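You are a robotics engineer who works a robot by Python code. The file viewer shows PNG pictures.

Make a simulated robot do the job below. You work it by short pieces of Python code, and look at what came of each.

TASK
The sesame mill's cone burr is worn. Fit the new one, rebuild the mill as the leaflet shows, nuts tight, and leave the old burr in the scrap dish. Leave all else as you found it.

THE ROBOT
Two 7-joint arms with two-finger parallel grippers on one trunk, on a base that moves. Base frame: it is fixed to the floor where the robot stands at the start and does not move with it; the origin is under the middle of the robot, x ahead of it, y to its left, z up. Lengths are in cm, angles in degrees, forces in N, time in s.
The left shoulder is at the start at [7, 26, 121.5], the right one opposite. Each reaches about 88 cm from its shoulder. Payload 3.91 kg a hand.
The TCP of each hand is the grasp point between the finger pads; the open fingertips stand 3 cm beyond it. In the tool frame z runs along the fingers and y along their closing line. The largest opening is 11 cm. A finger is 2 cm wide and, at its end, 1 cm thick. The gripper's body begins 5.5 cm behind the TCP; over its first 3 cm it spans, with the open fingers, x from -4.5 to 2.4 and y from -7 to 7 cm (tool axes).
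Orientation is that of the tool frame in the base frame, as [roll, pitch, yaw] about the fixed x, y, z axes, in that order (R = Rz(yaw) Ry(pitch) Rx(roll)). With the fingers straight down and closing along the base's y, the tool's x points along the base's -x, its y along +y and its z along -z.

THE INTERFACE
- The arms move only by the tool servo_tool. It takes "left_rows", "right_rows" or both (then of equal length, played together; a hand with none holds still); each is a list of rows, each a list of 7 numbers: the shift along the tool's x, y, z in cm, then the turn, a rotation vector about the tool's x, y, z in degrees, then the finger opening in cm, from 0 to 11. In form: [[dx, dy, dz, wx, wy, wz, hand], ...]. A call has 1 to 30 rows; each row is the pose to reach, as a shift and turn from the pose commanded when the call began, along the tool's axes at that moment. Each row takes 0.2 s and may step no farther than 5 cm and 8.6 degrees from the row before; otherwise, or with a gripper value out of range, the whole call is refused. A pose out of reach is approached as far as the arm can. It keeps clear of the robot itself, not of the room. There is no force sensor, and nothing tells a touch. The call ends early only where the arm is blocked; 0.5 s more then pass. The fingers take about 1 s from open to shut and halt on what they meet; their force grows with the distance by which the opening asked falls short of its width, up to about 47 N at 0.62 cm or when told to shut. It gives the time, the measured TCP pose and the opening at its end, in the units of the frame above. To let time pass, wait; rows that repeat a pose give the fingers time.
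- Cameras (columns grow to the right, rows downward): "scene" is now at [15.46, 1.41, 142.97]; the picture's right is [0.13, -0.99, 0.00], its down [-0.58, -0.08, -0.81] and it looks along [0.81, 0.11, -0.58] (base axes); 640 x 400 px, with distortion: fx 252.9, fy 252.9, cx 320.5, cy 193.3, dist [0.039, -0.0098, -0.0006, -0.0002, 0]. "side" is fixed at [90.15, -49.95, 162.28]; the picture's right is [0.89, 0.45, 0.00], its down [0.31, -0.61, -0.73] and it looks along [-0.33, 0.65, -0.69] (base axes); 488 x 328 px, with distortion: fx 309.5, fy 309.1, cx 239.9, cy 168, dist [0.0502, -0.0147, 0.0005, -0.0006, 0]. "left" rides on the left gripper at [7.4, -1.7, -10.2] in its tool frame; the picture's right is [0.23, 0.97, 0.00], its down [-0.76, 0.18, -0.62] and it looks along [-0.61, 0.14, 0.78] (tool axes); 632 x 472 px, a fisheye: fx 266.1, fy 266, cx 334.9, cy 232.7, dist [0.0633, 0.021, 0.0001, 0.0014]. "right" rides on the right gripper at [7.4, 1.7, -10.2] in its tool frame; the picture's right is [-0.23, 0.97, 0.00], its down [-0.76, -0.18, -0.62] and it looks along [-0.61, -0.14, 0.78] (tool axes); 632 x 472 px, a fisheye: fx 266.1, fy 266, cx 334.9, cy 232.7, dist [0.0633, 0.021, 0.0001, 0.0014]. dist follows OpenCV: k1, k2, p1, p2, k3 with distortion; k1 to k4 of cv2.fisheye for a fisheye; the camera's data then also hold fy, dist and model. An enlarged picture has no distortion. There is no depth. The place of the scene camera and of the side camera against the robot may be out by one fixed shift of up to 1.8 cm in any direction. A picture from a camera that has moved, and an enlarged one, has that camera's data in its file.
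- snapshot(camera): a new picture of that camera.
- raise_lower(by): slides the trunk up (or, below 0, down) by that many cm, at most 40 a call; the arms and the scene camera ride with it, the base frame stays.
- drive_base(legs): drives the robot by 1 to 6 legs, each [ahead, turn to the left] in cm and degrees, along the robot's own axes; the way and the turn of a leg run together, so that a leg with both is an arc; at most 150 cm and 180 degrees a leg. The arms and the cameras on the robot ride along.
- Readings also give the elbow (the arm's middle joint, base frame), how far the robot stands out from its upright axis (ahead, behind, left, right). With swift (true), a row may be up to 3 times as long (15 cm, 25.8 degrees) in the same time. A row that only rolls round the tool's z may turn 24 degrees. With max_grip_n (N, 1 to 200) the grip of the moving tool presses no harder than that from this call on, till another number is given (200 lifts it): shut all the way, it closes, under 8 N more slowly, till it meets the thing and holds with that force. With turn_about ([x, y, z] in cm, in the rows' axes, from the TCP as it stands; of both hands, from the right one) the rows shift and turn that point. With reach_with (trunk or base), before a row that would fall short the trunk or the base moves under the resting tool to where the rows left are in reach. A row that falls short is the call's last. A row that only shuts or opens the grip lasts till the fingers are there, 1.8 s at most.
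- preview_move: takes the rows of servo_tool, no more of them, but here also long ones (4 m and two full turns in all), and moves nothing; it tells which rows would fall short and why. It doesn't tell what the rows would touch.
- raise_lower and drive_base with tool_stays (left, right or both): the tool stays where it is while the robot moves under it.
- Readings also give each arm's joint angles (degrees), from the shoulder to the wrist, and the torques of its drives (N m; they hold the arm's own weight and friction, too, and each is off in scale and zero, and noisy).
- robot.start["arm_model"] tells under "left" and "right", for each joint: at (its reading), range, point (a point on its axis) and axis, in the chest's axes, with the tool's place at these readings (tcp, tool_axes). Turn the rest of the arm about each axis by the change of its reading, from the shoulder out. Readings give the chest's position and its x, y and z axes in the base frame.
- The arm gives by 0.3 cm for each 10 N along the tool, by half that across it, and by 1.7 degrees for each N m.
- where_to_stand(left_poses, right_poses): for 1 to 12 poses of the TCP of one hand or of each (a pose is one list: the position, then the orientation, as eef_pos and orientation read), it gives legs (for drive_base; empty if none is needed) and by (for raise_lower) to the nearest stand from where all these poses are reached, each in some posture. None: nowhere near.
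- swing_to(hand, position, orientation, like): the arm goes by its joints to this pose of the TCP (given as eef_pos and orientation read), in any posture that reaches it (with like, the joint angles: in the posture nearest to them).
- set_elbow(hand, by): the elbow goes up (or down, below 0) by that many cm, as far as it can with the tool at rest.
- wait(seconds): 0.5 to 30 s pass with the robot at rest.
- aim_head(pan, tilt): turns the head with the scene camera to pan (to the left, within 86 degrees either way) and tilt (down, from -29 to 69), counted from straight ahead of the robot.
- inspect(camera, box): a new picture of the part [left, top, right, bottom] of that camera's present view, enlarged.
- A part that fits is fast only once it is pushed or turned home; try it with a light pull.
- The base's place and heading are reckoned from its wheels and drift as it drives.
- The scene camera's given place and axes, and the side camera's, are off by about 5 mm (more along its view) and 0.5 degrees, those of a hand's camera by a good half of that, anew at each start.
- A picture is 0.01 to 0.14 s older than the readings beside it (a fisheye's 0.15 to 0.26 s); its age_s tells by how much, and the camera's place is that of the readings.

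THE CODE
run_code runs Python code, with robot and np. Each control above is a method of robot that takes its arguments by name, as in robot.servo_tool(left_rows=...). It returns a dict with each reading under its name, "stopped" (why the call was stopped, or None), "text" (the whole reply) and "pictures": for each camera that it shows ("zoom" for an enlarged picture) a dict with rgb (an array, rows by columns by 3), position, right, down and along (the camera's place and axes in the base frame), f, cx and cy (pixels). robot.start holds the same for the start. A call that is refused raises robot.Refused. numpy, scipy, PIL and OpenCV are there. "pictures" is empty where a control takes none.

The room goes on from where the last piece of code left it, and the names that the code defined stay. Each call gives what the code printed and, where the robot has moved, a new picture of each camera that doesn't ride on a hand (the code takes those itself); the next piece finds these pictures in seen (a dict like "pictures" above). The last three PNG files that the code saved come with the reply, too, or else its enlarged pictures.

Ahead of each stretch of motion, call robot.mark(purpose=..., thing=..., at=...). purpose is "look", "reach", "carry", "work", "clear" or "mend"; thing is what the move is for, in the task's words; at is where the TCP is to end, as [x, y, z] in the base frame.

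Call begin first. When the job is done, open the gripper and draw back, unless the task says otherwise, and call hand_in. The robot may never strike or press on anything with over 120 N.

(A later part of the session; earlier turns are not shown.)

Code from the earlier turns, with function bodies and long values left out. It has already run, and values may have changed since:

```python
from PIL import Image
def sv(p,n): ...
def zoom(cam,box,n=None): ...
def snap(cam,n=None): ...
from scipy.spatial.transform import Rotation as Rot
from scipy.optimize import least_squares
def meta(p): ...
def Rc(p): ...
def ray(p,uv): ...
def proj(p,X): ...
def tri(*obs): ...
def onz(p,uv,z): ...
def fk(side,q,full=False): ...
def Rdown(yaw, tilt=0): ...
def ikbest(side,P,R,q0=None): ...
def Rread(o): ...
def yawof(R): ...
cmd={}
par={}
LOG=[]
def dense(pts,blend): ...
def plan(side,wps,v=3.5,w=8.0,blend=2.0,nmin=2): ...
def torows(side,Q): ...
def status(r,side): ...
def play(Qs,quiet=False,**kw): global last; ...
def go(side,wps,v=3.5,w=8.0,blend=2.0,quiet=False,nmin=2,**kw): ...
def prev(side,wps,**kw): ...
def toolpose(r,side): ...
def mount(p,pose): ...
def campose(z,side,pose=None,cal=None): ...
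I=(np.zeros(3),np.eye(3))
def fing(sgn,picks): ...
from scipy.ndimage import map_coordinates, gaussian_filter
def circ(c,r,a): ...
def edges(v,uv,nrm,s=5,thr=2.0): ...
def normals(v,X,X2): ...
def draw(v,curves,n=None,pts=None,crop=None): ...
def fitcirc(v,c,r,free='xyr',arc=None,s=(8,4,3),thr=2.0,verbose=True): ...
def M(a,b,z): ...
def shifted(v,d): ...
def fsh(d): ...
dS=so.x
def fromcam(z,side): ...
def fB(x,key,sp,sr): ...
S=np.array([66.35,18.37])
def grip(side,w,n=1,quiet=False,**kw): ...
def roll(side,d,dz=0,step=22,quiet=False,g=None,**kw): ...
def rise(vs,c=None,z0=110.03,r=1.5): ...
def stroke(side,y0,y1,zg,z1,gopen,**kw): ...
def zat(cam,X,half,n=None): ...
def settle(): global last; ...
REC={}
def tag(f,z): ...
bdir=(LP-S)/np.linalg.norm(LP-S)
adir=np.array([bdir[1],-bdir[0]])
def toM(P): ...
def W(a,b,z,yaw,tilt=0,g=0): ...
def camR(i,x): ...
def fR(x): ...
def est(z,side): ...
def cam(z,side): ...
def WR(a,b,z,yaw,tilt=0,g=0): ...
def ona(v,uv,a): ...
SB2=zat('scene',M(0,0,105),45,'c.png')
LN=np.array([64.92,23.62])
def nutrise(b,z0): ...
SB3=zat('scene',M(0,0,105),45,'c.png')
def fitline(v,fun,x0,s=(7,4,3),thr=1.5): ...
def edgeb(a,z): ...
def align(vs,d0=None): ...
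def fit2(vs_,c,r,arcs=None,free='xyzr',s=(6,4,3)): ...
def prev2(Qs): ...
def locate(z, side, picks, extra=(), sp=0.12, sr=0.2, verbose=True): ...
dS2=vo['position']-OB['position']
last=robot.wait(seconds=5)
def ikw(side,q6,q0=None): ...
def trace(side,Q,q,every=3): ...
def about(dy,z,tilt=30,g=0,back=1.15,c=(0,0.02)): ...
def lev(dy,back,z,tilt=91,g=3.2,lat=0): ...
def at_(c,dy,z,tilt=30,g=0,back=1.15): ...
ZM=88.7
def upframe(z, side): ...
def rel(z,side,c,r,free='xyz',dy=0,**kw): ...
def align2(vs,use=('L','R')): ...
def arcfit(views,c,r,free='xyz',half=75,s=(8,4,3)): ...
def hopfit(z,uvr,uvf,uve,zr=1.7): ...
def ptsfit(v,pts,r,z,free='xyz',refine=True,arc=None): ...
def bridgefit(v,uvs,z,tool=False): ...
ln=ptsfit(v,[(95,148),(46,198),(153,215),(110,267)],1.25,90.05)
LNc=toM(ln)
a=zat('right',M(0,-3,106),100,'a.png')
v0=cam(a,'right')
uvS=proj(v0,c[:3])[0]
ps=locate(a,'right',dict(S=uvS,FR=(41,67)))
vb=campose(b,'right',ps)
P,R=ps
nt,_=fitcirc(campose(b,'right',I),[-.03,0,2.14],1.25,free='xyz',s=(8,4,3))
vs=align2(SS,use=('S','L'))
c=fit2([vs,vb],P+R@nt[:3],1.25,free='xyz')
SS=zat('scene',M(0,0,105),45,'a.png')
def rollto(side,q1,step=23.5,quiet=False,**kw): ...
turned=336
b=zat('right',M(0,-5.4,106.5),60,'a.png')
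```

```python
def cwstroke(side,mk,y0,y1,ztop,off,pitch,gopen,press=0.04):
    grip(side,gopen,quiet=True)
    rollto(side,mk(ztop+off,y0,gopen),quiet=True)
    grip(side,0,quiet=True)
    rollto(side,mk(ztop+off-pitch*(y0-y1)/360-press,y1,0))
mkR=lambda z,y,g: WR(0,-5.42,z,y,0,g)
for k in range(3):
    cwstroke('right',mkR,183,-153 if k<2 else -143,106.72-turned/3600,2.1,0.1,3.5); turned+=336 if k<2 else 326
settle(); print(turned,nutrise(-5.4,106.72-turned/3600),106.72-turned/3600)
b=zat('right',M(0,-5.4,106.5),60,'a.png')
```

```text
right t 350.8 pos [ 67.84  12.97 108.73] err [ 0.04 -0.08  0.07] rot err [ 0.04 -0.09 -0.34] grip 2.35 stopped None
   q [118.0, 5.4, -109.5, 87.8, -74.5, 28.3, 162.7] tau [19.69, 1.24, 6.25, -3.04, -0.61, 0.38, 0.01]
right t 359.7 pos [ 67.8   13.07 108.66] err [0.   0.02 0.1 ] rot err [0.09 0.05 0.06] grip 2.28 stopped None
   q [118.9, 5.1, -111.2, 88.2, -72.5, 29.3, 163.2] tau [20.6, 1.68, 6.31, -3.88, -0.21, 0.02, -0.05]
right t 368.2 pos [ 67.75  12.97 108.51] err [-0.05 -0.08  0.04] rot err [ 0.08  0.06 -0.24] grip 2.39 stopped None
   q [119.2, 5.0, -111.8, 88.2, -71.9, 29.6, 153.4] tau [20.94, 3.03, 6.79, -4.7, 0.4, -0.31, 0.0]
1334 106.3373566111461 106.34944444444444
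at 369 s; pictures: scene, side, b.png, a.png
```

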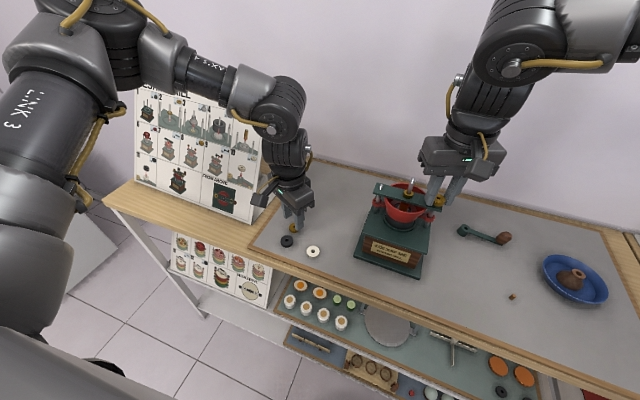

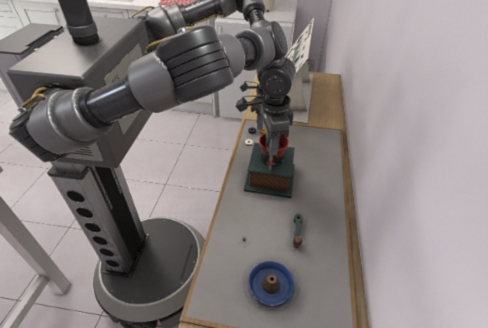

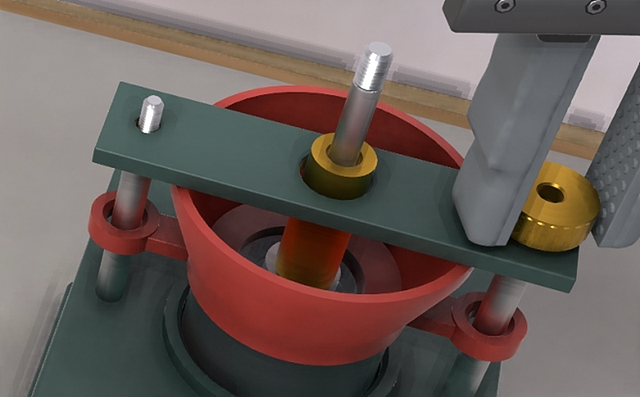

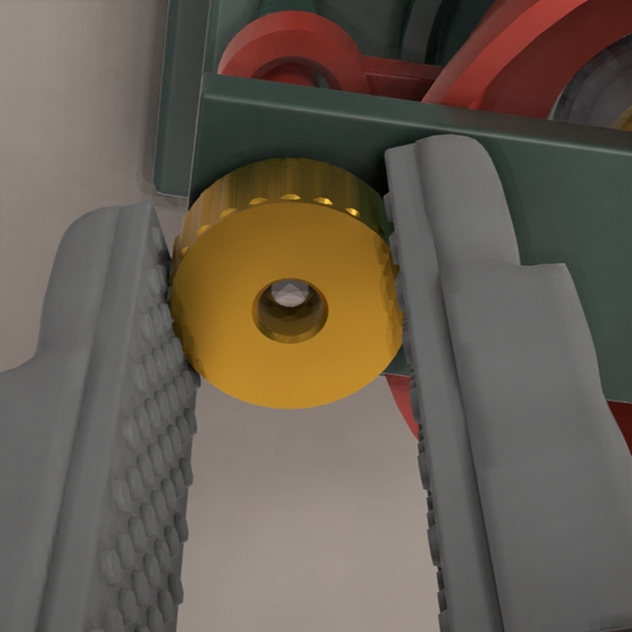

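```python
def tipsnow():
    vs=zat('scene',M(0,0,105),45); v=shifted(vs,dS2); out=[]
    t,_=fitcirc(v,[*S,109.71],.3,free='xy',verbose=False,s=(8,4,3)); out+=list(toM(t)[:2])
    fe=[]
    for bb in (np.linspace(2,6,12),np.linspace(-6,-2,12)):
        X=np.array([M(-6.6,b_,97.35) for b_ in bb]); 
    return np.round(out,2),vs
def tighten(side,mk,zc,sign,base,step,nmax,thr):
    tot=0
    for k in range(nmax):
        y=par[side][3]-step; q=par[side].copy(); q[3]=y; q[2]-=zc*step/360
        r=play({side:np.array([q])},quiet=True); tot+=step
        tq=sign*(r[side+'_joint torques'][6]-base); ew=np.degrees(Rot.from_matrix(Rread(r[side+'_orientation'])@cmd[side][1].T).as_rotvec())[2]
        print(tot,'torque %.2f lag %.1f'%(tq,ew),r[side+'_gripper_width'])
        if tq>thr: break
    return tot
grip('right',3.5,quiet=True); rollto('right',mkR(106.34+2.1,100,3.5),quiet=True); grip('right',0)
rollto('right',mkR(106.33+2.08,50,0)); turned+=50
turned+=tighten('right',mkR,0.1,1,-0.06,10,14,0.17); print(turned)
settle(); print(nutrise(-5.4,106.32)); b=zat('right',M(0,-5.4,106.5),60,'a.png')
```

```text
right t 372.9 pos [ 67.79  13.04 108.49] err [-0.01 -0.01 -0.01] rot err [-0.12  0.08  0.26] grip 2.3 stopped None
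   q [128.2, 0.9, -128.5, 91.9, -50.9, 37.1, -81.5] tau [18.82, 2.46, 4.96, -4.12, 0.14, 0.47, -0.07]
right t 374.1 pos [ 67.74  13.05 108.48] err [-0.06  0.    0.01] rot err [ 0.01 -0.14 -0.24] grip 2.3 stopped None
   q [123.7, 3.3, -120.1, 90.1, -62.0, 33.6, -35.7] tau [20.61, 2.07, 5.23, -4.37, -0.15, 0.06, -0.09]
10 torque 0.02 lag 0.2 2.3
20 torque 0.03 lag 0.1 2.3
30 torque 0.09 lag 0.2 2.3
40 torque 0.07 lag 0.3 2.3
50 torque 0.12 lag 0.3 2.29
60 torque 0.12 lag 0.3 2.29
70 torque 0.11 lag 0.1 2.29
80 torque 0.14 lag 0.5 2.29
90 torque 0.17 lag 0.4 2.29
100 torque 0.17 lag 0.2 2.29
110 torque 0.05 lag 0.1 2.29
120 torque 0.21 lag 0.4 2.29
1504
106.2642838489701
at 382 s; pictures: scene, side, b.png, a.png
```

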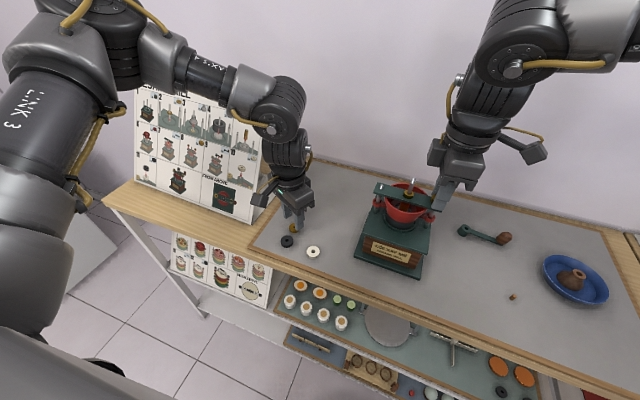

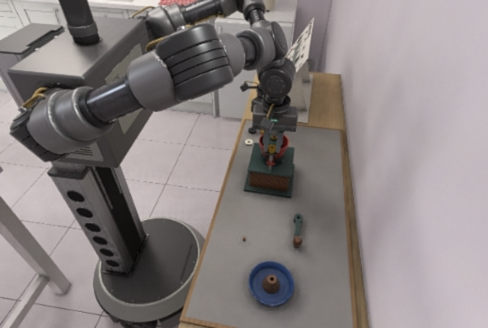

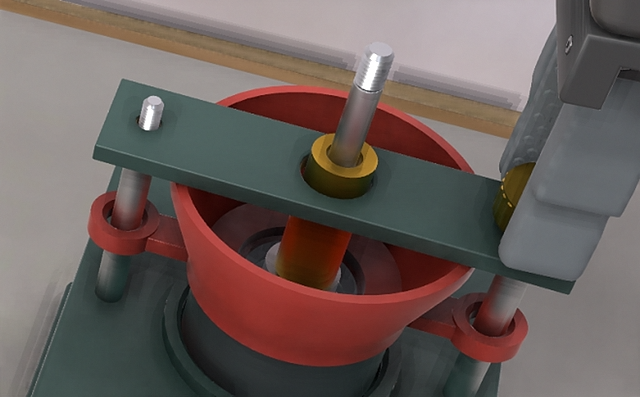

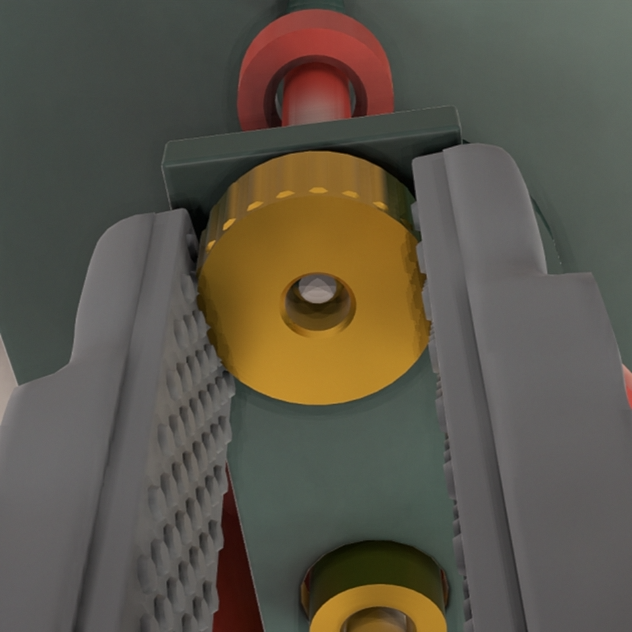

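```python
def knurl(z,side,r=1.25,zt=2.12):
    v=campose(z,side,I); c,_=fitcirc(v,[0,0,zt],r,free='xyz',s=(8,4,3),verbose=False)
    an=np.arange(-50,50,.5); g=v['rgb'].astype(float).sum(2); out=0
    for dz in (0.02,0.05,0.08):
        uv=proj(v,circ(c[:3]+[0,0,dz],r,an)); out=out+map_coordinates(g,[uv[:,1],uv[:,0]],order=1)
    out=out-gaussian_filter(out,20); return an,out
def phase(z,side,per=15,**kw):
    an,o=knurl(z,side,**kw); c=(o*np.hanning(len(o))*np.exp(2j*np.pi*an/per)).sum(); return round(np.angle(c)*per/2/np.pi,1),round(abs(c))
print([ (p,phase(b,'right',p)[1]) for p in (12,13,14,15,16,18)],phase(b,'right'))
ims=[b['rgb']]
for k in range(3):
    turned+=tighten('right',mkR,0.05,1,-0.06,6,1,9); settle()
    b=zat('right',M(0,-5.4,106.5),60); ims.append(b['rgb']); print(phase(b,'right'),last['right_joint torques'])
Image.fromarray(np.vstack([np.hstack([i[100:420,130:500] for i in ims[:2]]),np.hstack([i[100:420,130:500] for i in ims[2:]])])).save('a.png')
zat('scene',M(0,0,105),45,'b.png');
```

```text
[(12, 480), (13, 2317), (14, 3764), (15, 3940), (16, 3190), (18, 1144)] (np.float64(-1.4), 3940)
6 torque 0.24 lag 0.3 2.29
(np.float64(-1.7), 3311) [21.76, 2.75, 5.39, -4.01, -1.07, 0.17, 0.11]
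6 torque 0.23 lag 0.4 2.29
(np.float64(-1.7), 4076) [21.03, 2.86, 6.13, -3.59, -0.41, 0.44, 0.04]
6 torque 0.22 lag 0.9 2.29
(np.float64(-2.0), 3377) [21.02, 2.53, 6.4, -3.55, -0.35, 0.38, 0.1]
at 385 s; pictures: scene, side, a.png, b.png
```

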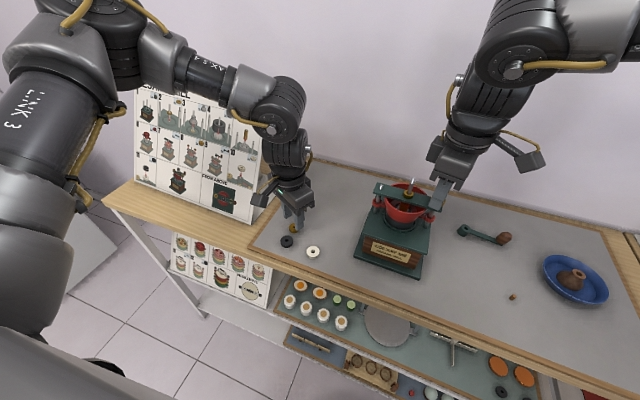

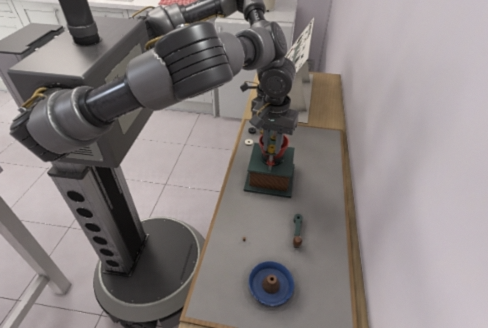

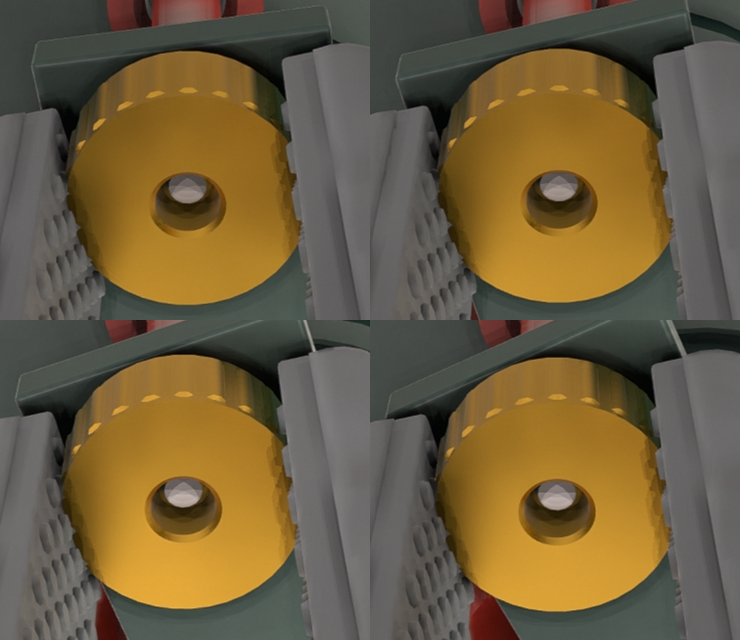

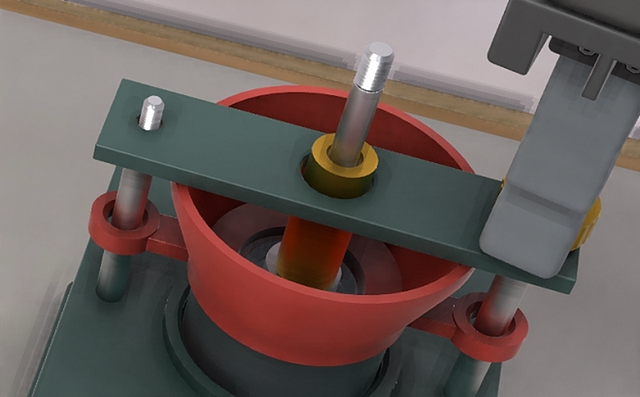

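```python
def millpos():
    vs=zat('scene',M(-5,0,98),55); v=shifted(vs,dS2); out=[]
    for bs_ in (np.linspace(2.5,6.2,14),np.linspace(-6.2,-2.5,14)):
        x=np.array([-6.6])
        for ss in (8,4,3):
            fun=lambda y:(np.array([M(y[0],b_,96.75) for b_ in bs_]),np.array([M(y[0],b_+.1,96.75) for b_ in bs_]))
            X,X2=fun(x); uv,nr=normals(v,X,X2); e,ok=edges(v,uv,nr,ss,1.5)
            x=least_squares(lambda y:((proj(v,fun(y)[0][ok])-e[ok])*nr[ok]).sum(1),x,loss='cauchy').x
        out.append(x[0])
    return np.round(out,2)
m0=millpos(); print(m0)
for k in range(5):
    turned+=tighten('right',mkR,0.05,1,-0.06,12,1,9)
    tq=last['right_joint torques'][6]+0.06
    b=zat('right',M(0,-5.4,106.5),60); m=millpos(); print('   ',turned,phase(b,'right'),m)
    if np.abs(m-m0).max()>0.12 or tq>0.55: break
```

```text
[-6.48 -6.49]
12 torque 0.28 lag 0.5 2.29
    1534 (np.float64(-2.1), 3140) [-6.48 -6.49]
12 torque 0.32 lag 0.6 2.29
    1546 (np.float64(-2.7), 3570) [-6.47 -6.48]
12 torque 0.36 lag 0.9 2.29
    1558 (np.float64(-2.8), 4094) [-6.48 -6.49]
12 torque 0.38 lag 0.9 2.29
    1570 (np.float64(-3.2), 5055) [-6.48 -6.5 ]
12 torque 0.39 lag 0.8 2.29
    1582 (np.float64(-3.1), 6321) [-6.47 -6.48]
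at 388 s; pictures: scene, side, 765_zoom.png, 768_zoom.png, 770_zoom.png
```

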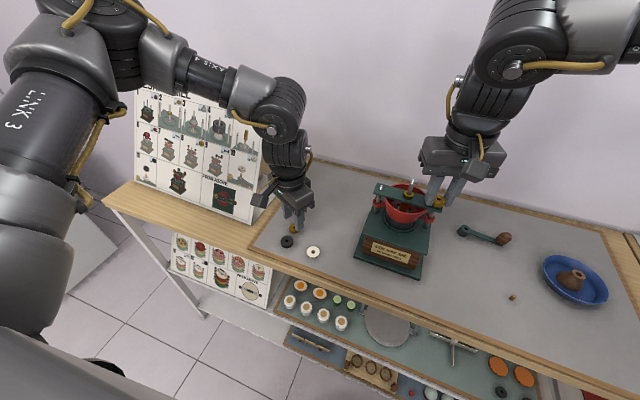

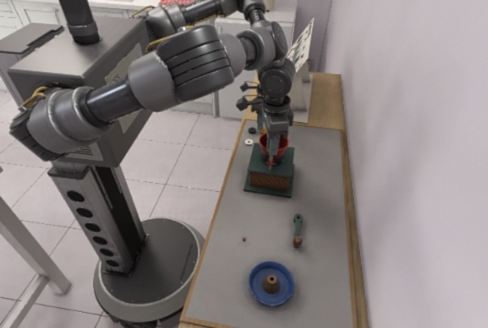

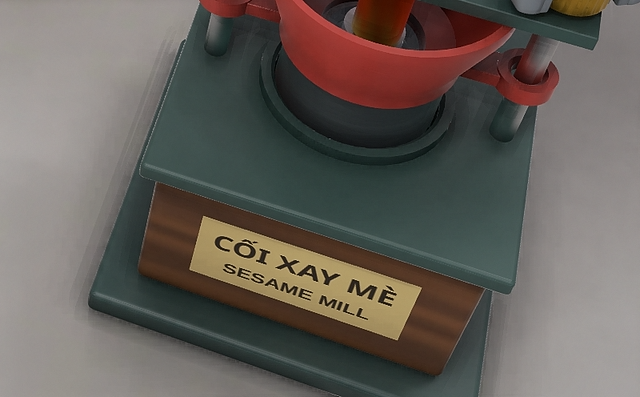

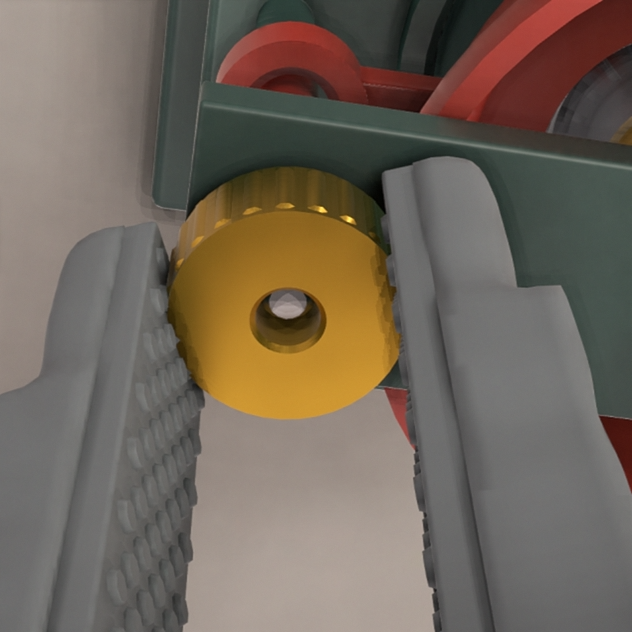

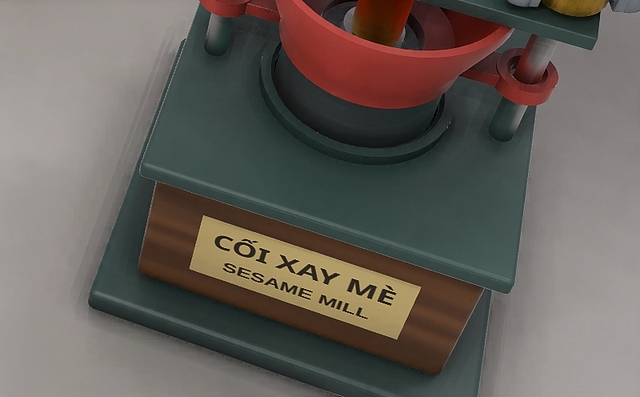

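```python
def nutz(vs,b,z0,r=1.25):
    v=shifted(vs,dS)
    t,_=fitcirc(v,[*S,109.71],.3,free='xy',verbose=False,s=(8,4,3)); v=shifted(v,np.r_[S-t[:2],0])
    c,_=fitcirc(v,M(0,b,z0),r,free='xy',verbose=False,s=(5,3))
    o=v['position']; d=c[:3]-o; k=((M(0,b,0)[:2]-o[:2])@d[:2])/(d[:2]@d[:2]); return round((o+k*d)[2],3)
robot.mark(purpose='clear',thing='right nut',at=list(M(0,-5.4,114)))
grip('right',3.6,quiet=True)
v=cam(zat('left',M(*LNc[:2],89.8),70),'left'); ln,_=fitcirc(v,ln[:3],1.25,free='xy',s=(10,5,3)); ln2,_=fitcirc(v,ln[:3],1.25,free='xyz'); LNc=toM(ln); print(LNc,toM(ln2))
CRp=REC['crank']['place'].copy(); hov=CRp.copy(); hov[:3]=CRp[:3]+Rdown(CRp[3],CRp[4])@[0,0,-3.5]; hov[5]=4.0
QRr=plan('right',[WR(0,-5.42,114,par['right'][3]+.16,0,3.6),WR(8.5,-15,110,-95,-3,4),WR(10,-16.6,101,-75,-6.2,4),hov],v=[2,3,3,2],w=8.4,blend=2)
QL=plan('left',[W(LNc[0],LNc[1],92.05,168,0,3.6)],v=1.0)
robot.mark(purpose='reach',thing='left nut',at=list(M(*LNc[:2],92.05)))
play({'left':QL,'right':QRr}); settle()
SS=zat('scene',M(0,0,105),45,'a.png')
print('before',nutz(SB2,-5.4,106.3),nutz(SB3,-5.4,106.3),'L',nutz(SB2,5.4,106.3),'now',nutz(SS,-5.4,106.28))
a=zat('left',M(*LNc[:2],89.8),60,'b.png'); print(fitcirc(campose(a,'left',I),[0,0,2.1],1.25,free='xyz',s=(10,5,3))[0])
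b=zat('right',M(10,-19,ZM+2),110,'c.png')
```

```text
circ [54.86 39.56 89.96  1.25] n 70 good 62 of 72 med 0.18
circ [54.86 39.56 89.96  1.25] n 70 good 62 of 72 med 0.21
[-5.55 23.46 89.96] [-5.55 23.46 89.96]
left t 393.6 pos [54.78 39.39 92.07] err [-0.08 -0.17  0.02] rot err [ 0.02  0.1  -0.2 ] grip 3.59 stopped None
   q [106.7, 28.9, -124.1, 109.7, -61.1, 5.5, 137.9] tau [20.36, -1.91, 8.71, -1.35, -0.03, 0.18, 0.15]
right t 393.6 pos [80.33  4.86 96.17] err [ 0.02 -0.22 -0.05] rot err [0.1  0.03 0.06] grip 3.88 stopped None
   q [107.2, 14.1, -127.7, 74.0, -55.5, 27.5, 66.3] tau [23.47, -0.05, 5.16, -3.86, 0.2, 0.03, -0.09]
before 106.333 106.33 L 106.359 now 106.305
circ [0.06 0.08 2.12 1.25] n 69 good 61 of 72 med 0.24
[0.06 0.08 2.12 1.25]
at 394 s; pictures: scene, side, a.png, b.png, c.png
```

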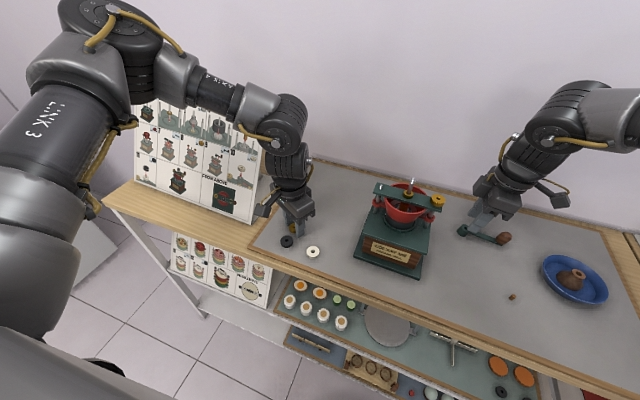

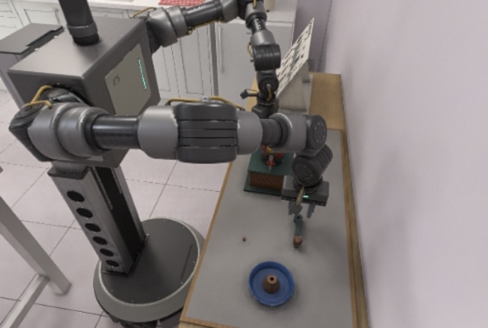

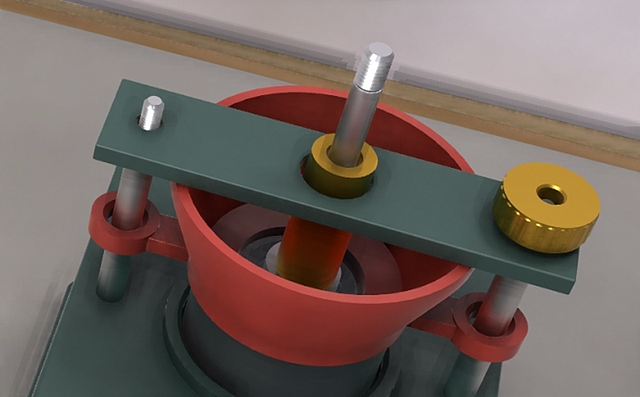

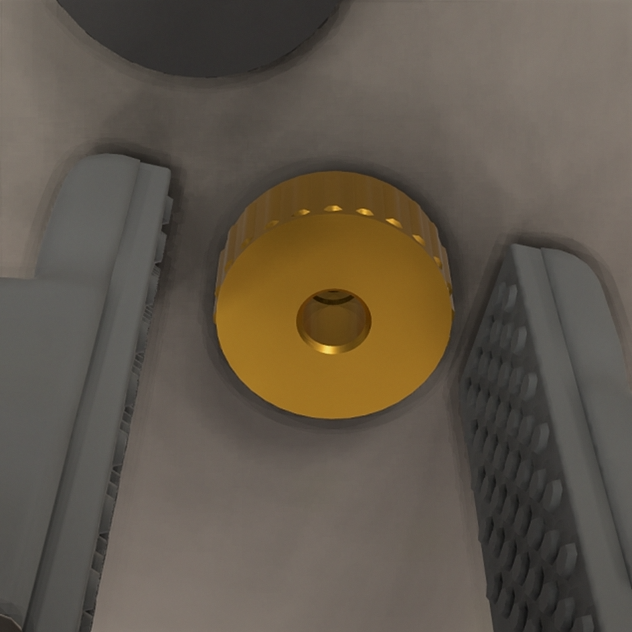

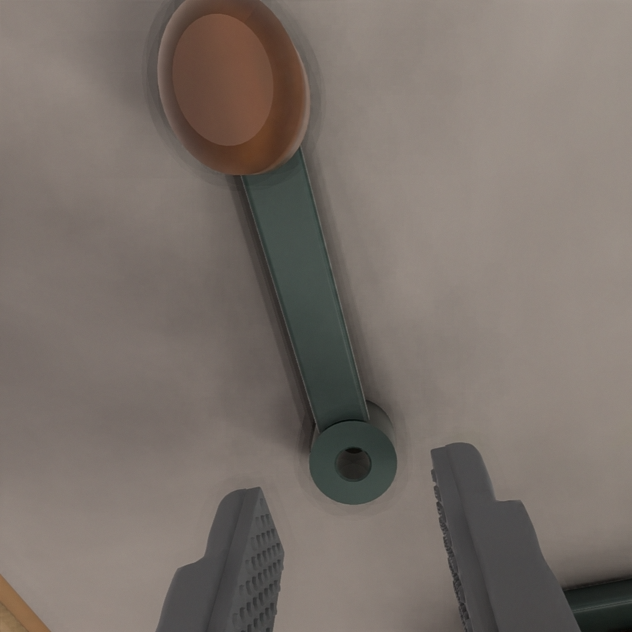

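```python
grip('left',0,max_grip_n=200)
robot.mark(purpose='carry',thing='left nut',at=[*LN,108.9])
go('left',[W(LNc[0],LNc[1],99,168),W(-3.5,16,111.5,176),np.r_[LN,112.5,184,0,0],np.r_[LN,109.85,184,0,0]],v=[2,4,3.5,1.1],blend=2); settle()
a=zat('left',M(0,3,106),100,'a.png'); b=zat('left',M(0,5.4,107),45,'b.png'); SS=zat('scene',M(0,0,105),45,'c.png')
```

```text
left t 394.9 pos [54.78 39.39 92.04] err [-0.08 -0.17 -0.01] rot err [0.14 0.18 0.4 ] grip 2.25 stopped None
   q [106.6, 28.9, -124.0, 109.7, -61.1, 5.5, 138.3] tau [20.97, -0.44, 7.94, -1.53, 0.0, -0.04, 0.09]
left t 398.2 pos [ 64.91  23.56 109.92] err [-0.01 -0.06  0.07] rot err [-0.09 -0.21 -0.  ] grip 2.25 stopped None
   q [120.4, 3.3, -112.1, 85.5, -72.3, 31.6, 157.5] tau [20.78, 4.21, 7.31, -4.33, 0.01, 0.04, 0.15]
at 399 s; pictures: scene, side, a.png, b.png, c.png
```

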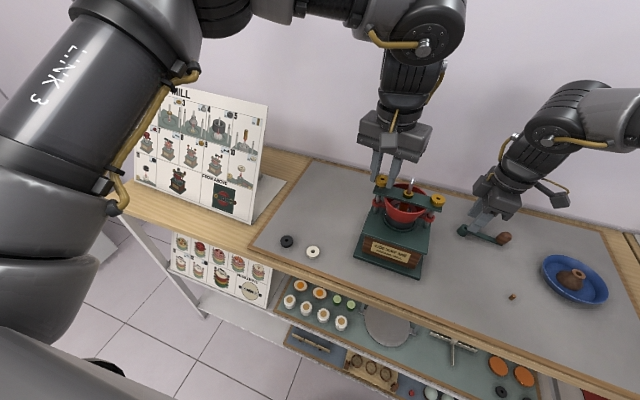

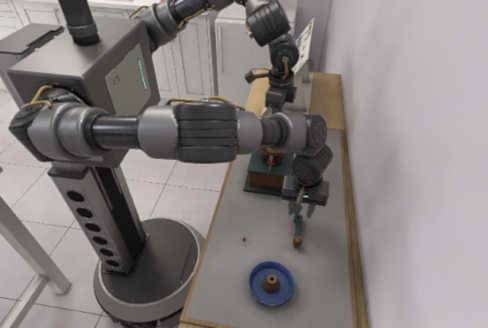

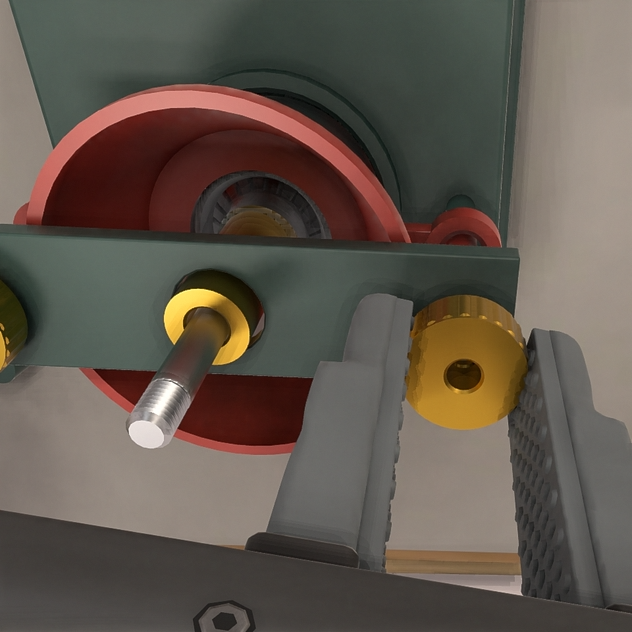

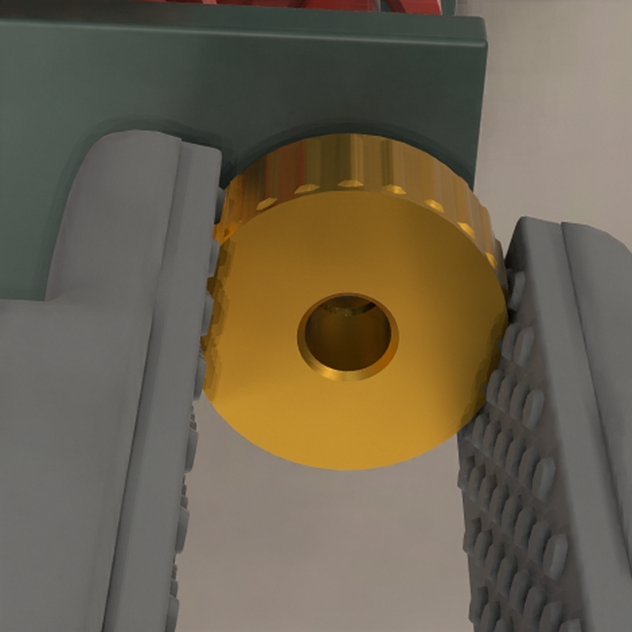

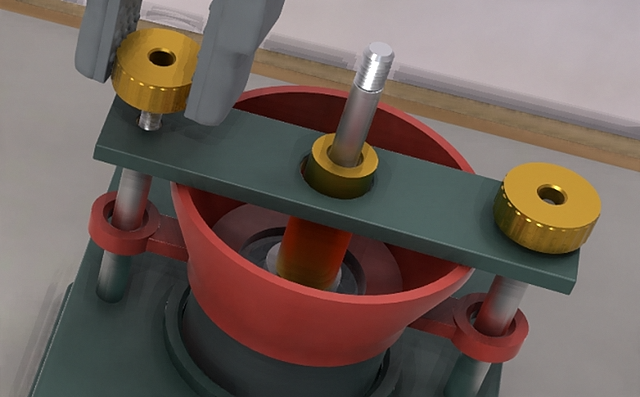

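```python
v0=cam(a,'left'); c,_=fitcirc(v0,onz(v0,(146,433),109.71),.3,free='xy',s=(4,3)); uvS=proj(v0,c[:3])[0]
ps=locate(a,'left',dict(S=uvS))
vb=campose(b,'left',ps); P,R=ps
nt,_=fitcirc(campose(b,'left',I),[.06,0,2.12],1.25,free='xyz',s=(8,4,3))
h1=toM(P+R@nt[:3]); print('nut by hand cam',h1)
vs=align2(SS,use=('S',))
c,_=fitcirc(vs,P+R@nt[:3],1.25,free='xy',s=(6,3)); h2=toM(c); print('nut by scene',h2)
c=fit2([vs,vb],P+R@nt[:3],1.25,free='xyz')
d=np.array([0,5.4])-(h1[:2]+h2[:2])/2; print(d)
assert np.abs(d).max()<0.3
LN2=LN+d[0]*adir+d[1]*bdir
go('left',[np.r_[LN2,109.6,184,0,0],np.r_[LN2,108.7,184,0,0]],v=[0.2,0.3],blend=0.05); settle()
print(nutrise(5.4,106.76))
```

```text
circ [ 66.52  18.32 109.71   0.3 ] n 72 good 72 of 72 med 0.21
hand off (a,b,z) [-0.09  0.05 -0.08] rot [ 0.02  0.01 -0.02] res [ 0.1 -0.1]
circ [ 0.08 -0.01  2.05  1.25] n 61 good 56 of 72 med 0.18
nut by hand cam [ -0.18   5.5  107.72]
scene shifts [[-0.02, 0.03]]
circ [ 64.76  23.63 107.72   1.25] n 61 good 50 of 72 med 0.38
nut by scene [ -0.16   5.49 107.72]
fit [ -0.18   5.5  107.73] 1.25 [52, 55] 0.26
[ 0.17 -0.09]
left t 400.4 pos [ 65.01  23.54 108.91] err [-0.1  -0.03  0.21] rot err [ 0.01 -0.1   0.  ] grip 2.25 stopped None
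   q [120.1, 2.8, -113.5, 85.3, -70.7, 31.6, 157.9] tau [20.58, 2.22, 6.91, -4.49, 0.62, 0.06, 0.21]
106.76175938736301
at 401 s; pictures: scene, side, b.png
```

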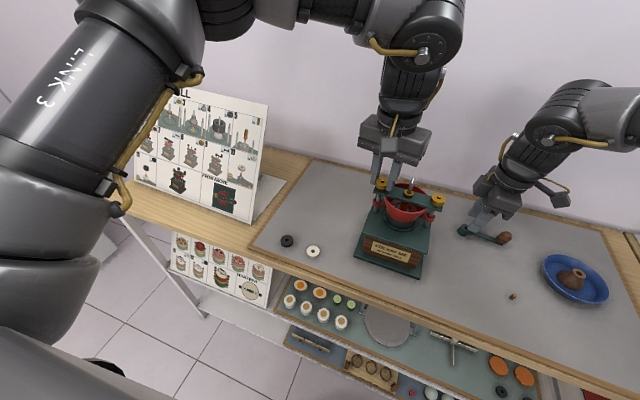

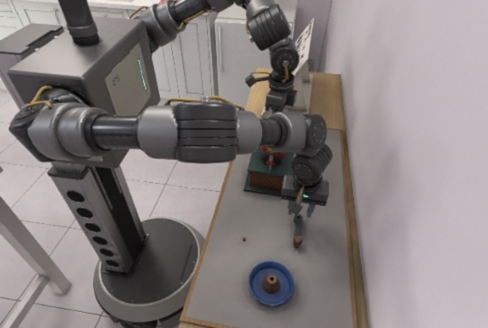

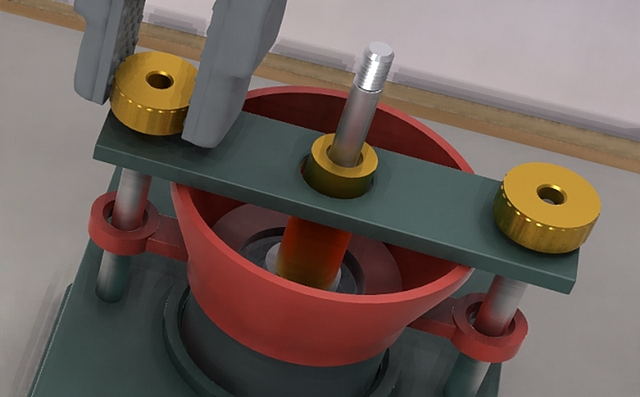

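```python
LN3=np.array([64.96,23.60]); mkL=lambda z,y,g: np.r_[LN3,z,y,0,g]
robot.mark(purpose='work',thing='left nut',at=[*LN3,108.4])
rollto('left',mkL(108.64,-150,0)); settle(); turned=334
zn=nutrise(5.4,106.67); print(zn); assert zn<106.71
for k in range(3):
    cwstroke('left',mkL,184,-150,106.76-turned/3600,2.08,0.1,3.5); turned+=334
settle(); print(turned,nutrise(5.4,106.76-turned/3600),106.76-turned/3600)
b=zat('left',M(0,5.4,106.5),60,'a.png')
print([round(l[5][6],2) for l in LOG if l[0]=='left'][-14:])
```

```text
left t 404.4 pos [ 65.16  23.5  108.8 ] err [ 0.2  -0.1   0.16] rot err [ 0.03 -0.45 -0.1 ] grip 2.25 stopped None
   q [131.2, -2.5, -134.6, 90.9, -42.5, 40.1, -163.5] tau [18.6, 4.13, 5.38, -3.38, 0.07, 0.59, 0.13]
106.67087148050061
left t 413.6 pos [ 64.89  23.39 108.62] err [-0.07 -0.21  0.01] rot err [-0. -0.  0.] grip 2.35 stopped None
   q [130.8, -2.7, -134.4, 90.5, -42.9, 40.5, -163.6] tau [20.52, 3.86, 5.61, -4.72, 0.1, 0.06, 0.2]
left t 422.3 pos [ 64.93  23.46 108.65] err [-0.03 -0.14  0.13] rot err [-0.1   0.17 -0.2 ] grip 2.36 stopped None
   q [131.5, -3.2, -136.1, 91.0, -40.3, 40.7, -162.7] tau [18.49, 3.97, 4.2, -4.54, -0.05, 0.48, 0.15]
left t 431.4 pos [ 65.    23.45 108.43] err [ 0.04 -0.15  0.  ] rot err [-0. -0.  0.] grip 2.34 stopped None
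   q [131.3, -3.2, -136.0, 90.9, -40.6, 40.5, -162.7] tau [20.4, 4.91, 5.08, -5.47, -0.25, 0.09, 0.16]
1336 106.38921901804676 106.3888888888889
[0.21, 0.13, 0.21, 0.02, 0.08, 0.2, 0.21, 0.12, 0.05, 0.15, 0.22, 0.22, 0.13, 0.16]
at 432 s; pictures: scene, side, b.png, a.png
```

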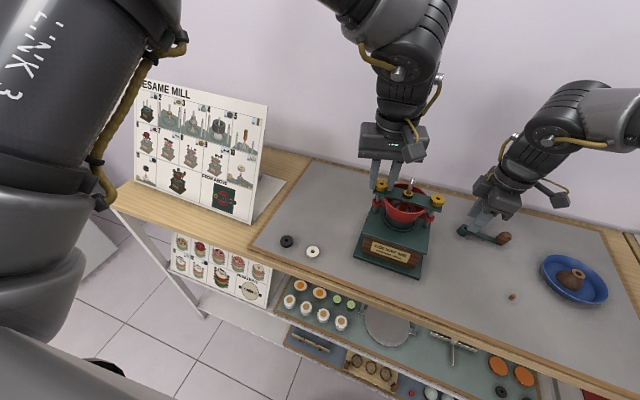

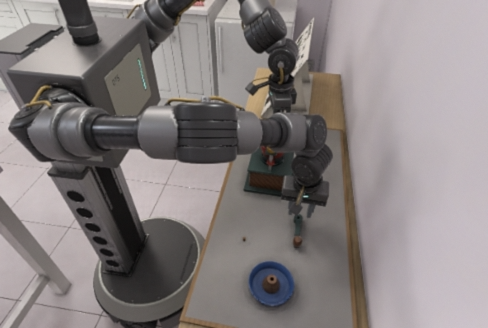

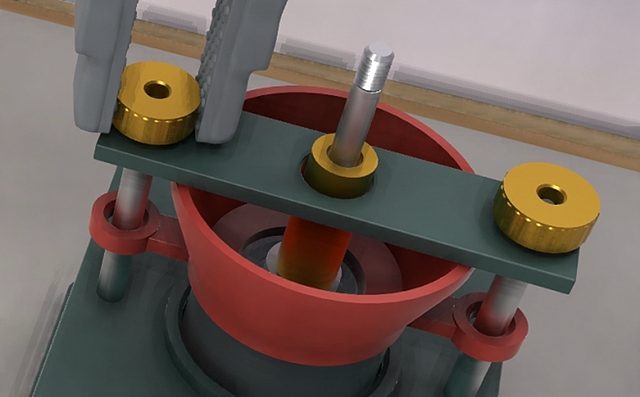

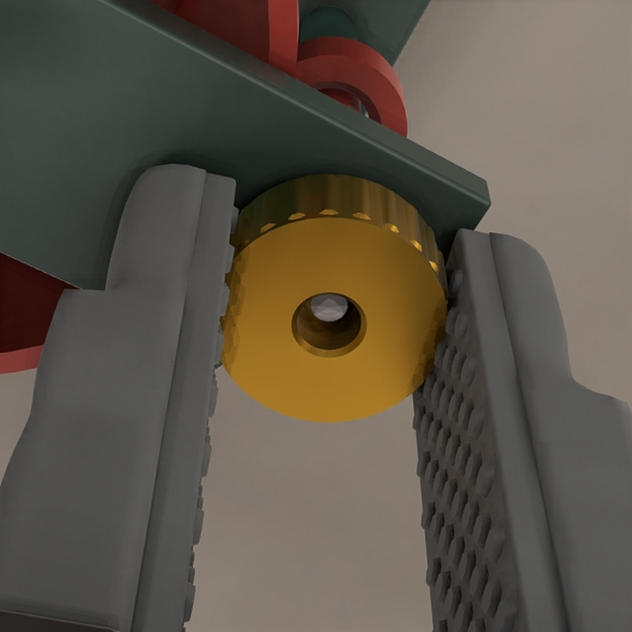

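```python
grip('left',3.5,quiet=True); rollto('left',mkL(106.39+2.08,140,3.5),quiet=True); grip('left',0,quiet=True)
rollto('left',mkL(106.34+2.06,-30,0)); turned+=170
tq=0.17-last['left_joint torques'][6]; print(tq)
while tq<0.37 and par['left'][3]>-128:
    turned+=tighten('left',mkL,0.05,-1,0.17,20,1,9); tq=0.17-last['left_joint torques'][6]
settle(); print(turned,last['left_joint torques'],millpos())
b=zat('left',M(0,5.4,106.5),60,'a.png'); zat('scene',M(0,0,105),45,'b.png');
```

```text
left t 438.7 pos [ 65.06  23.47 108.54] err [ 0.1  -0.13  0.14] rot err [-0.17  0.1   0.2 ] grip 2.29 stopped None
   q [128.0, -0.8, -129.4, 89.7, -49.9, 38.3, -46.7] tau [20.69, 3.96, 5.27, -4.67, -0.25, 0.3, -0.13]
0.30000000000000004
20 torque 0.41 lag 0.5 2.29
1526 [21.07, 4.45, 5.35, -4.9, -0.43, 0.21, 0.07] [-6.49 -6.51]
at 440 s; pictures: scene, side, a.png, b.png
```

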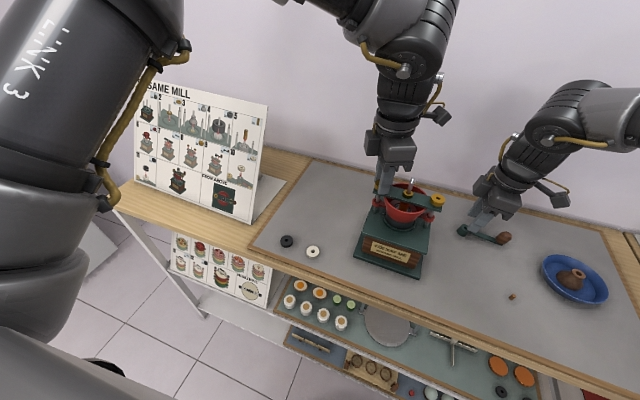

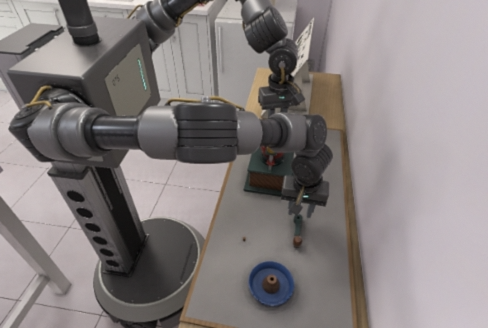

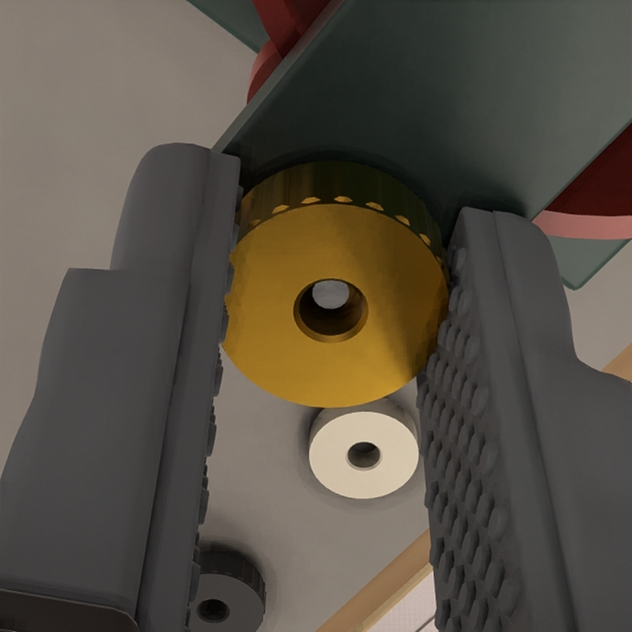

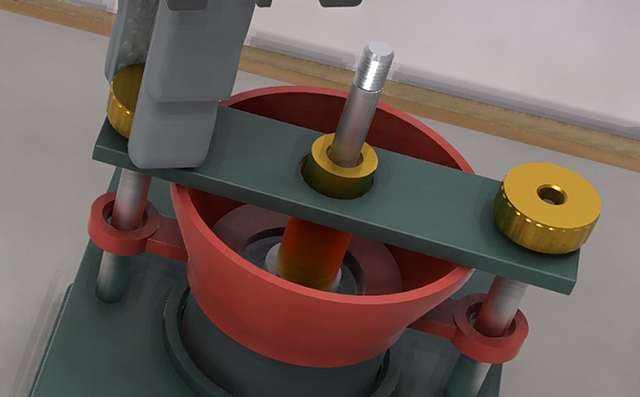

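```python
p0=phase(b,'left')
turned+=tighten('left',mkL,0.05,-1,0.17,22,2,0.7)
b=zat('left',M(0,5.4,106.5),60,'a.png'); print(turned,p0,phase(b,'left'),millpos())
```

```text
22 torque 0.39 lag 0.8 2.29
44 torque 0.29 lag 0.6 2.29
1570 (np.float64(5.1), 6788) (np.float64(5.1), 6639) [-6.49 -6.5 ]
at 441 s; pictures: scene, side, a.png
```

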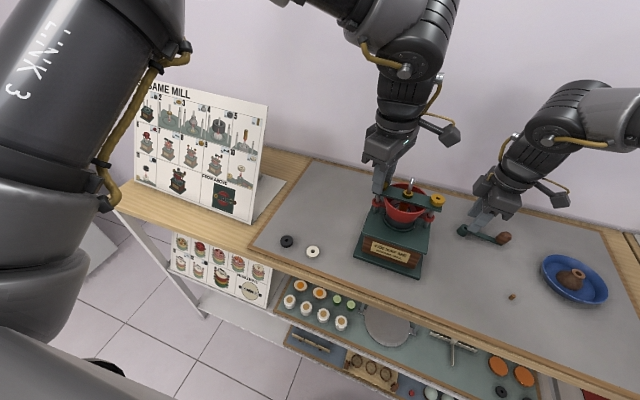

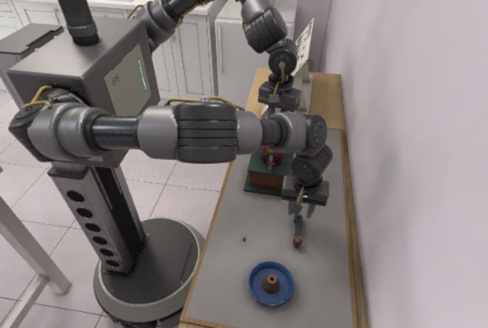

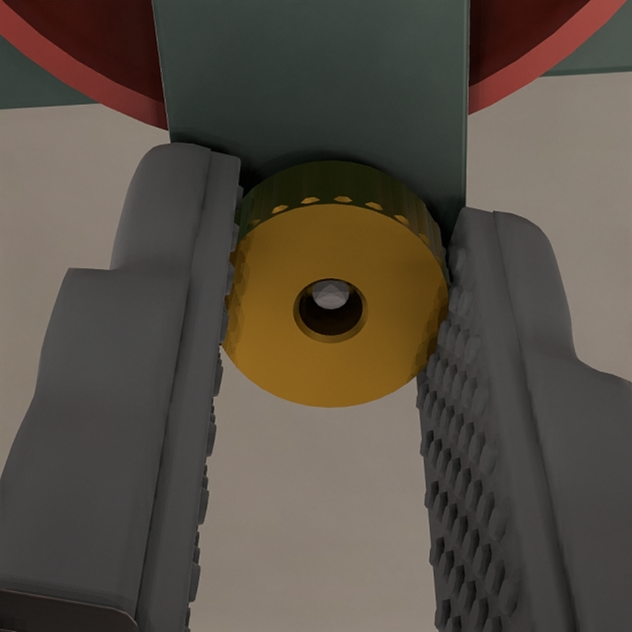

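```python
b=zat('right',M(10,-19,ZM+2),110,'a.png'); v=campose(b,'right',I)
uv=proj(v,[0,0,5.3])[0]; print(uv)
def onp(v,uv,zz): o,d=ray(v,uv); return o+d*(zz-o[2])/d[2]
hb=zat('right',M(10,-16,90.6),45,'b.png'); vh=campose(hb,'right',I)
c0=onp(v,(353,463),5.3); h,_=fitcirc(vh,c0,1.25,free='xyz',s=(10,5,3)); print(fitcirc(vh,h[:3],.5,free='r')[0])
P,R=est(hb,'right'); HW=P+R@h[:3]; print('hub top',toM(HW))
CS=zat('scene',M(10,-20,ZM+2),45,'c.png')
```

```text
[353.37 460.92]
circ [-0.34 -0.06  5.85  1.25] n 70 good 43 of 72 med 0.99
circ [-0.34 -0.06  5.85  0.53] n 62 good 61 of 72 med 0.34
[-0.34 -0.06  5.85  0.53]
hub top [ 10.04 -15.42  90.38]
at 441 s; pictures: a.png, b.png, c.png
```

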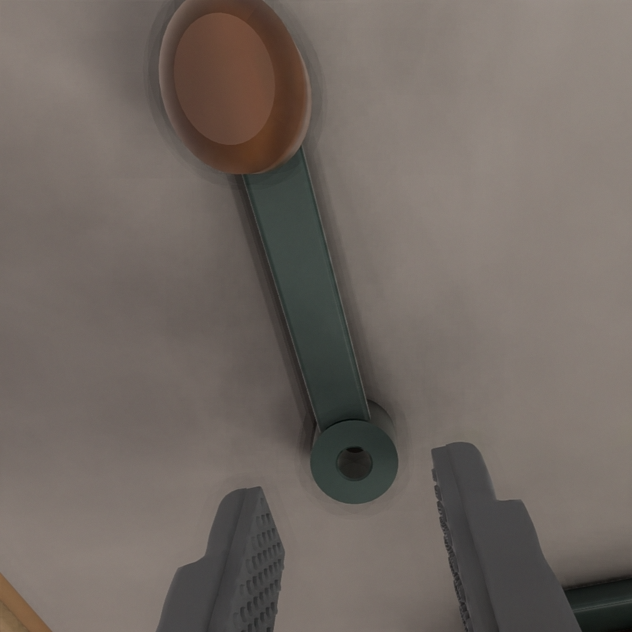

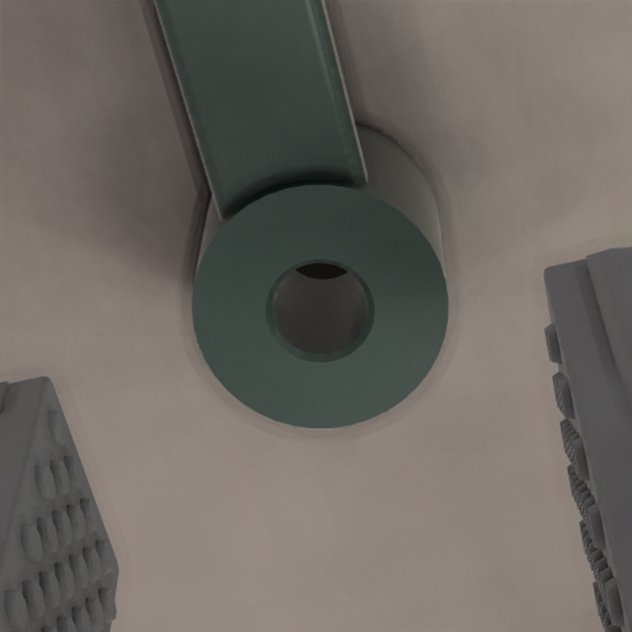

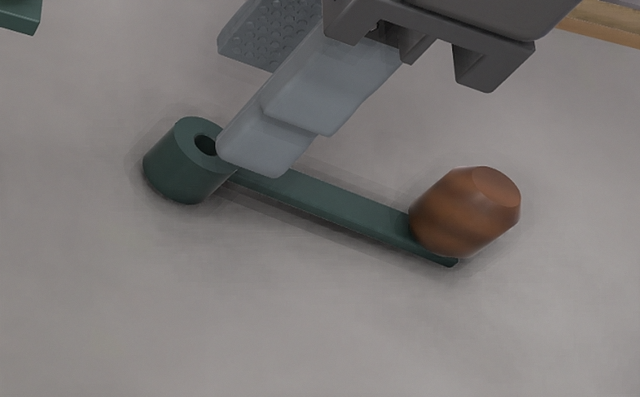

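```python
def circ3(x,an):
    Q=Rot.from_rotvec(np.radians([x[4],x[5],0])).as_matrix(); a_=np.radians(an)
    return x[:3]+x[3]*np.stack([np.cos(a_),np.sin(a_),0*a_],1)@Q.T
def fitcirc3(v,x0,idx=(0,1,2,4,5),an=np.arange(0,360,3.),s=(4,3,2.5)):
    x=np.array(x0,float); idx=list(idx)
    for ss in s:
        uv,nr=normals(v,circ3(x,an),circ3(x,an+.5)); e,ok=edges(v,uv,nr,ss)
        def f(y):
            xx=x.copy(); xx[idx]=y; return ((proj(v,circ3(xx,an[ok]))-e[ok])*nr[ok]).sum(1)
        so=least_squares(f,x[idx],loss='cauchy',f_scale=.5); x[idx]=so.x
    print('c3',x.round(3),ok.sum(),np.median(np.abs(so.fun)).round(2)); return x
h=ptsfit(vh,[(321,185),(193,308),(448,303),(320,428)],1.21,5.3,refine=False)
h3=fitcirc3(vh,np.r_[h,0,0])
h3b=fitcirc3(vh,np.r_[h3[:3],.51,h3[4:]],idx=(0,1,3,4,5))
P,R=est(hb,'right'); HW=P+R@h3[:3]; print('hub top',toM(HW))
nrm=R@Rot.from_rotvec(np.radians([h3[4],h3[5],0])).apply([0,0,-1]); print('lean a,b deg',np.degrees([nrm[:2]@adir,nrm[:2]@bdir]))
vs=shifted(CS,dS2); vw=cam(b,'right')
hs=tri((vs,(205,144)),(vw,(354.5,463))); ks=tri((vs,(494,186)),(vw,(224,79))); print(toM(hs[0]),hs[1],toM(ks[0]),ks[1])
dk=ks[0]-hs[0]; print('knob rel',np.hypot(*dk[:2]),dk[2],'elev',np.degrees(np.arctan2(dk[2],np.hypot(*dk[:2]))),'dir',np.degrees(np.arctan2(dk[1],dk[0])),'on shaft elev',np.degrees(np.arctan2(2.46,8.19)))
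```

```text
c3 [-0.19 -0.03  5.54  1.21 -0.41 -3.39] 119 0.23
c3 [-0.19 -0.03  5.54  0.51 -0.46 -3.15] 120 0.02
hub top [ 10.01 -15.6   90.67]
lean a,b deg [ 0.57 -9.42]
[  9.94 -15.7   90.72] [0.06, 0.06] [ 10.27 -24.05  92.17] [0.06, 0.06]
knob rel 8.360117156002051 1.4466979718144728 elev 9.81766782446508 dir -72.60625672729086 on shaft elev 16.71849684735271
at 441 s; pictures: none, as the robot has not moved
```

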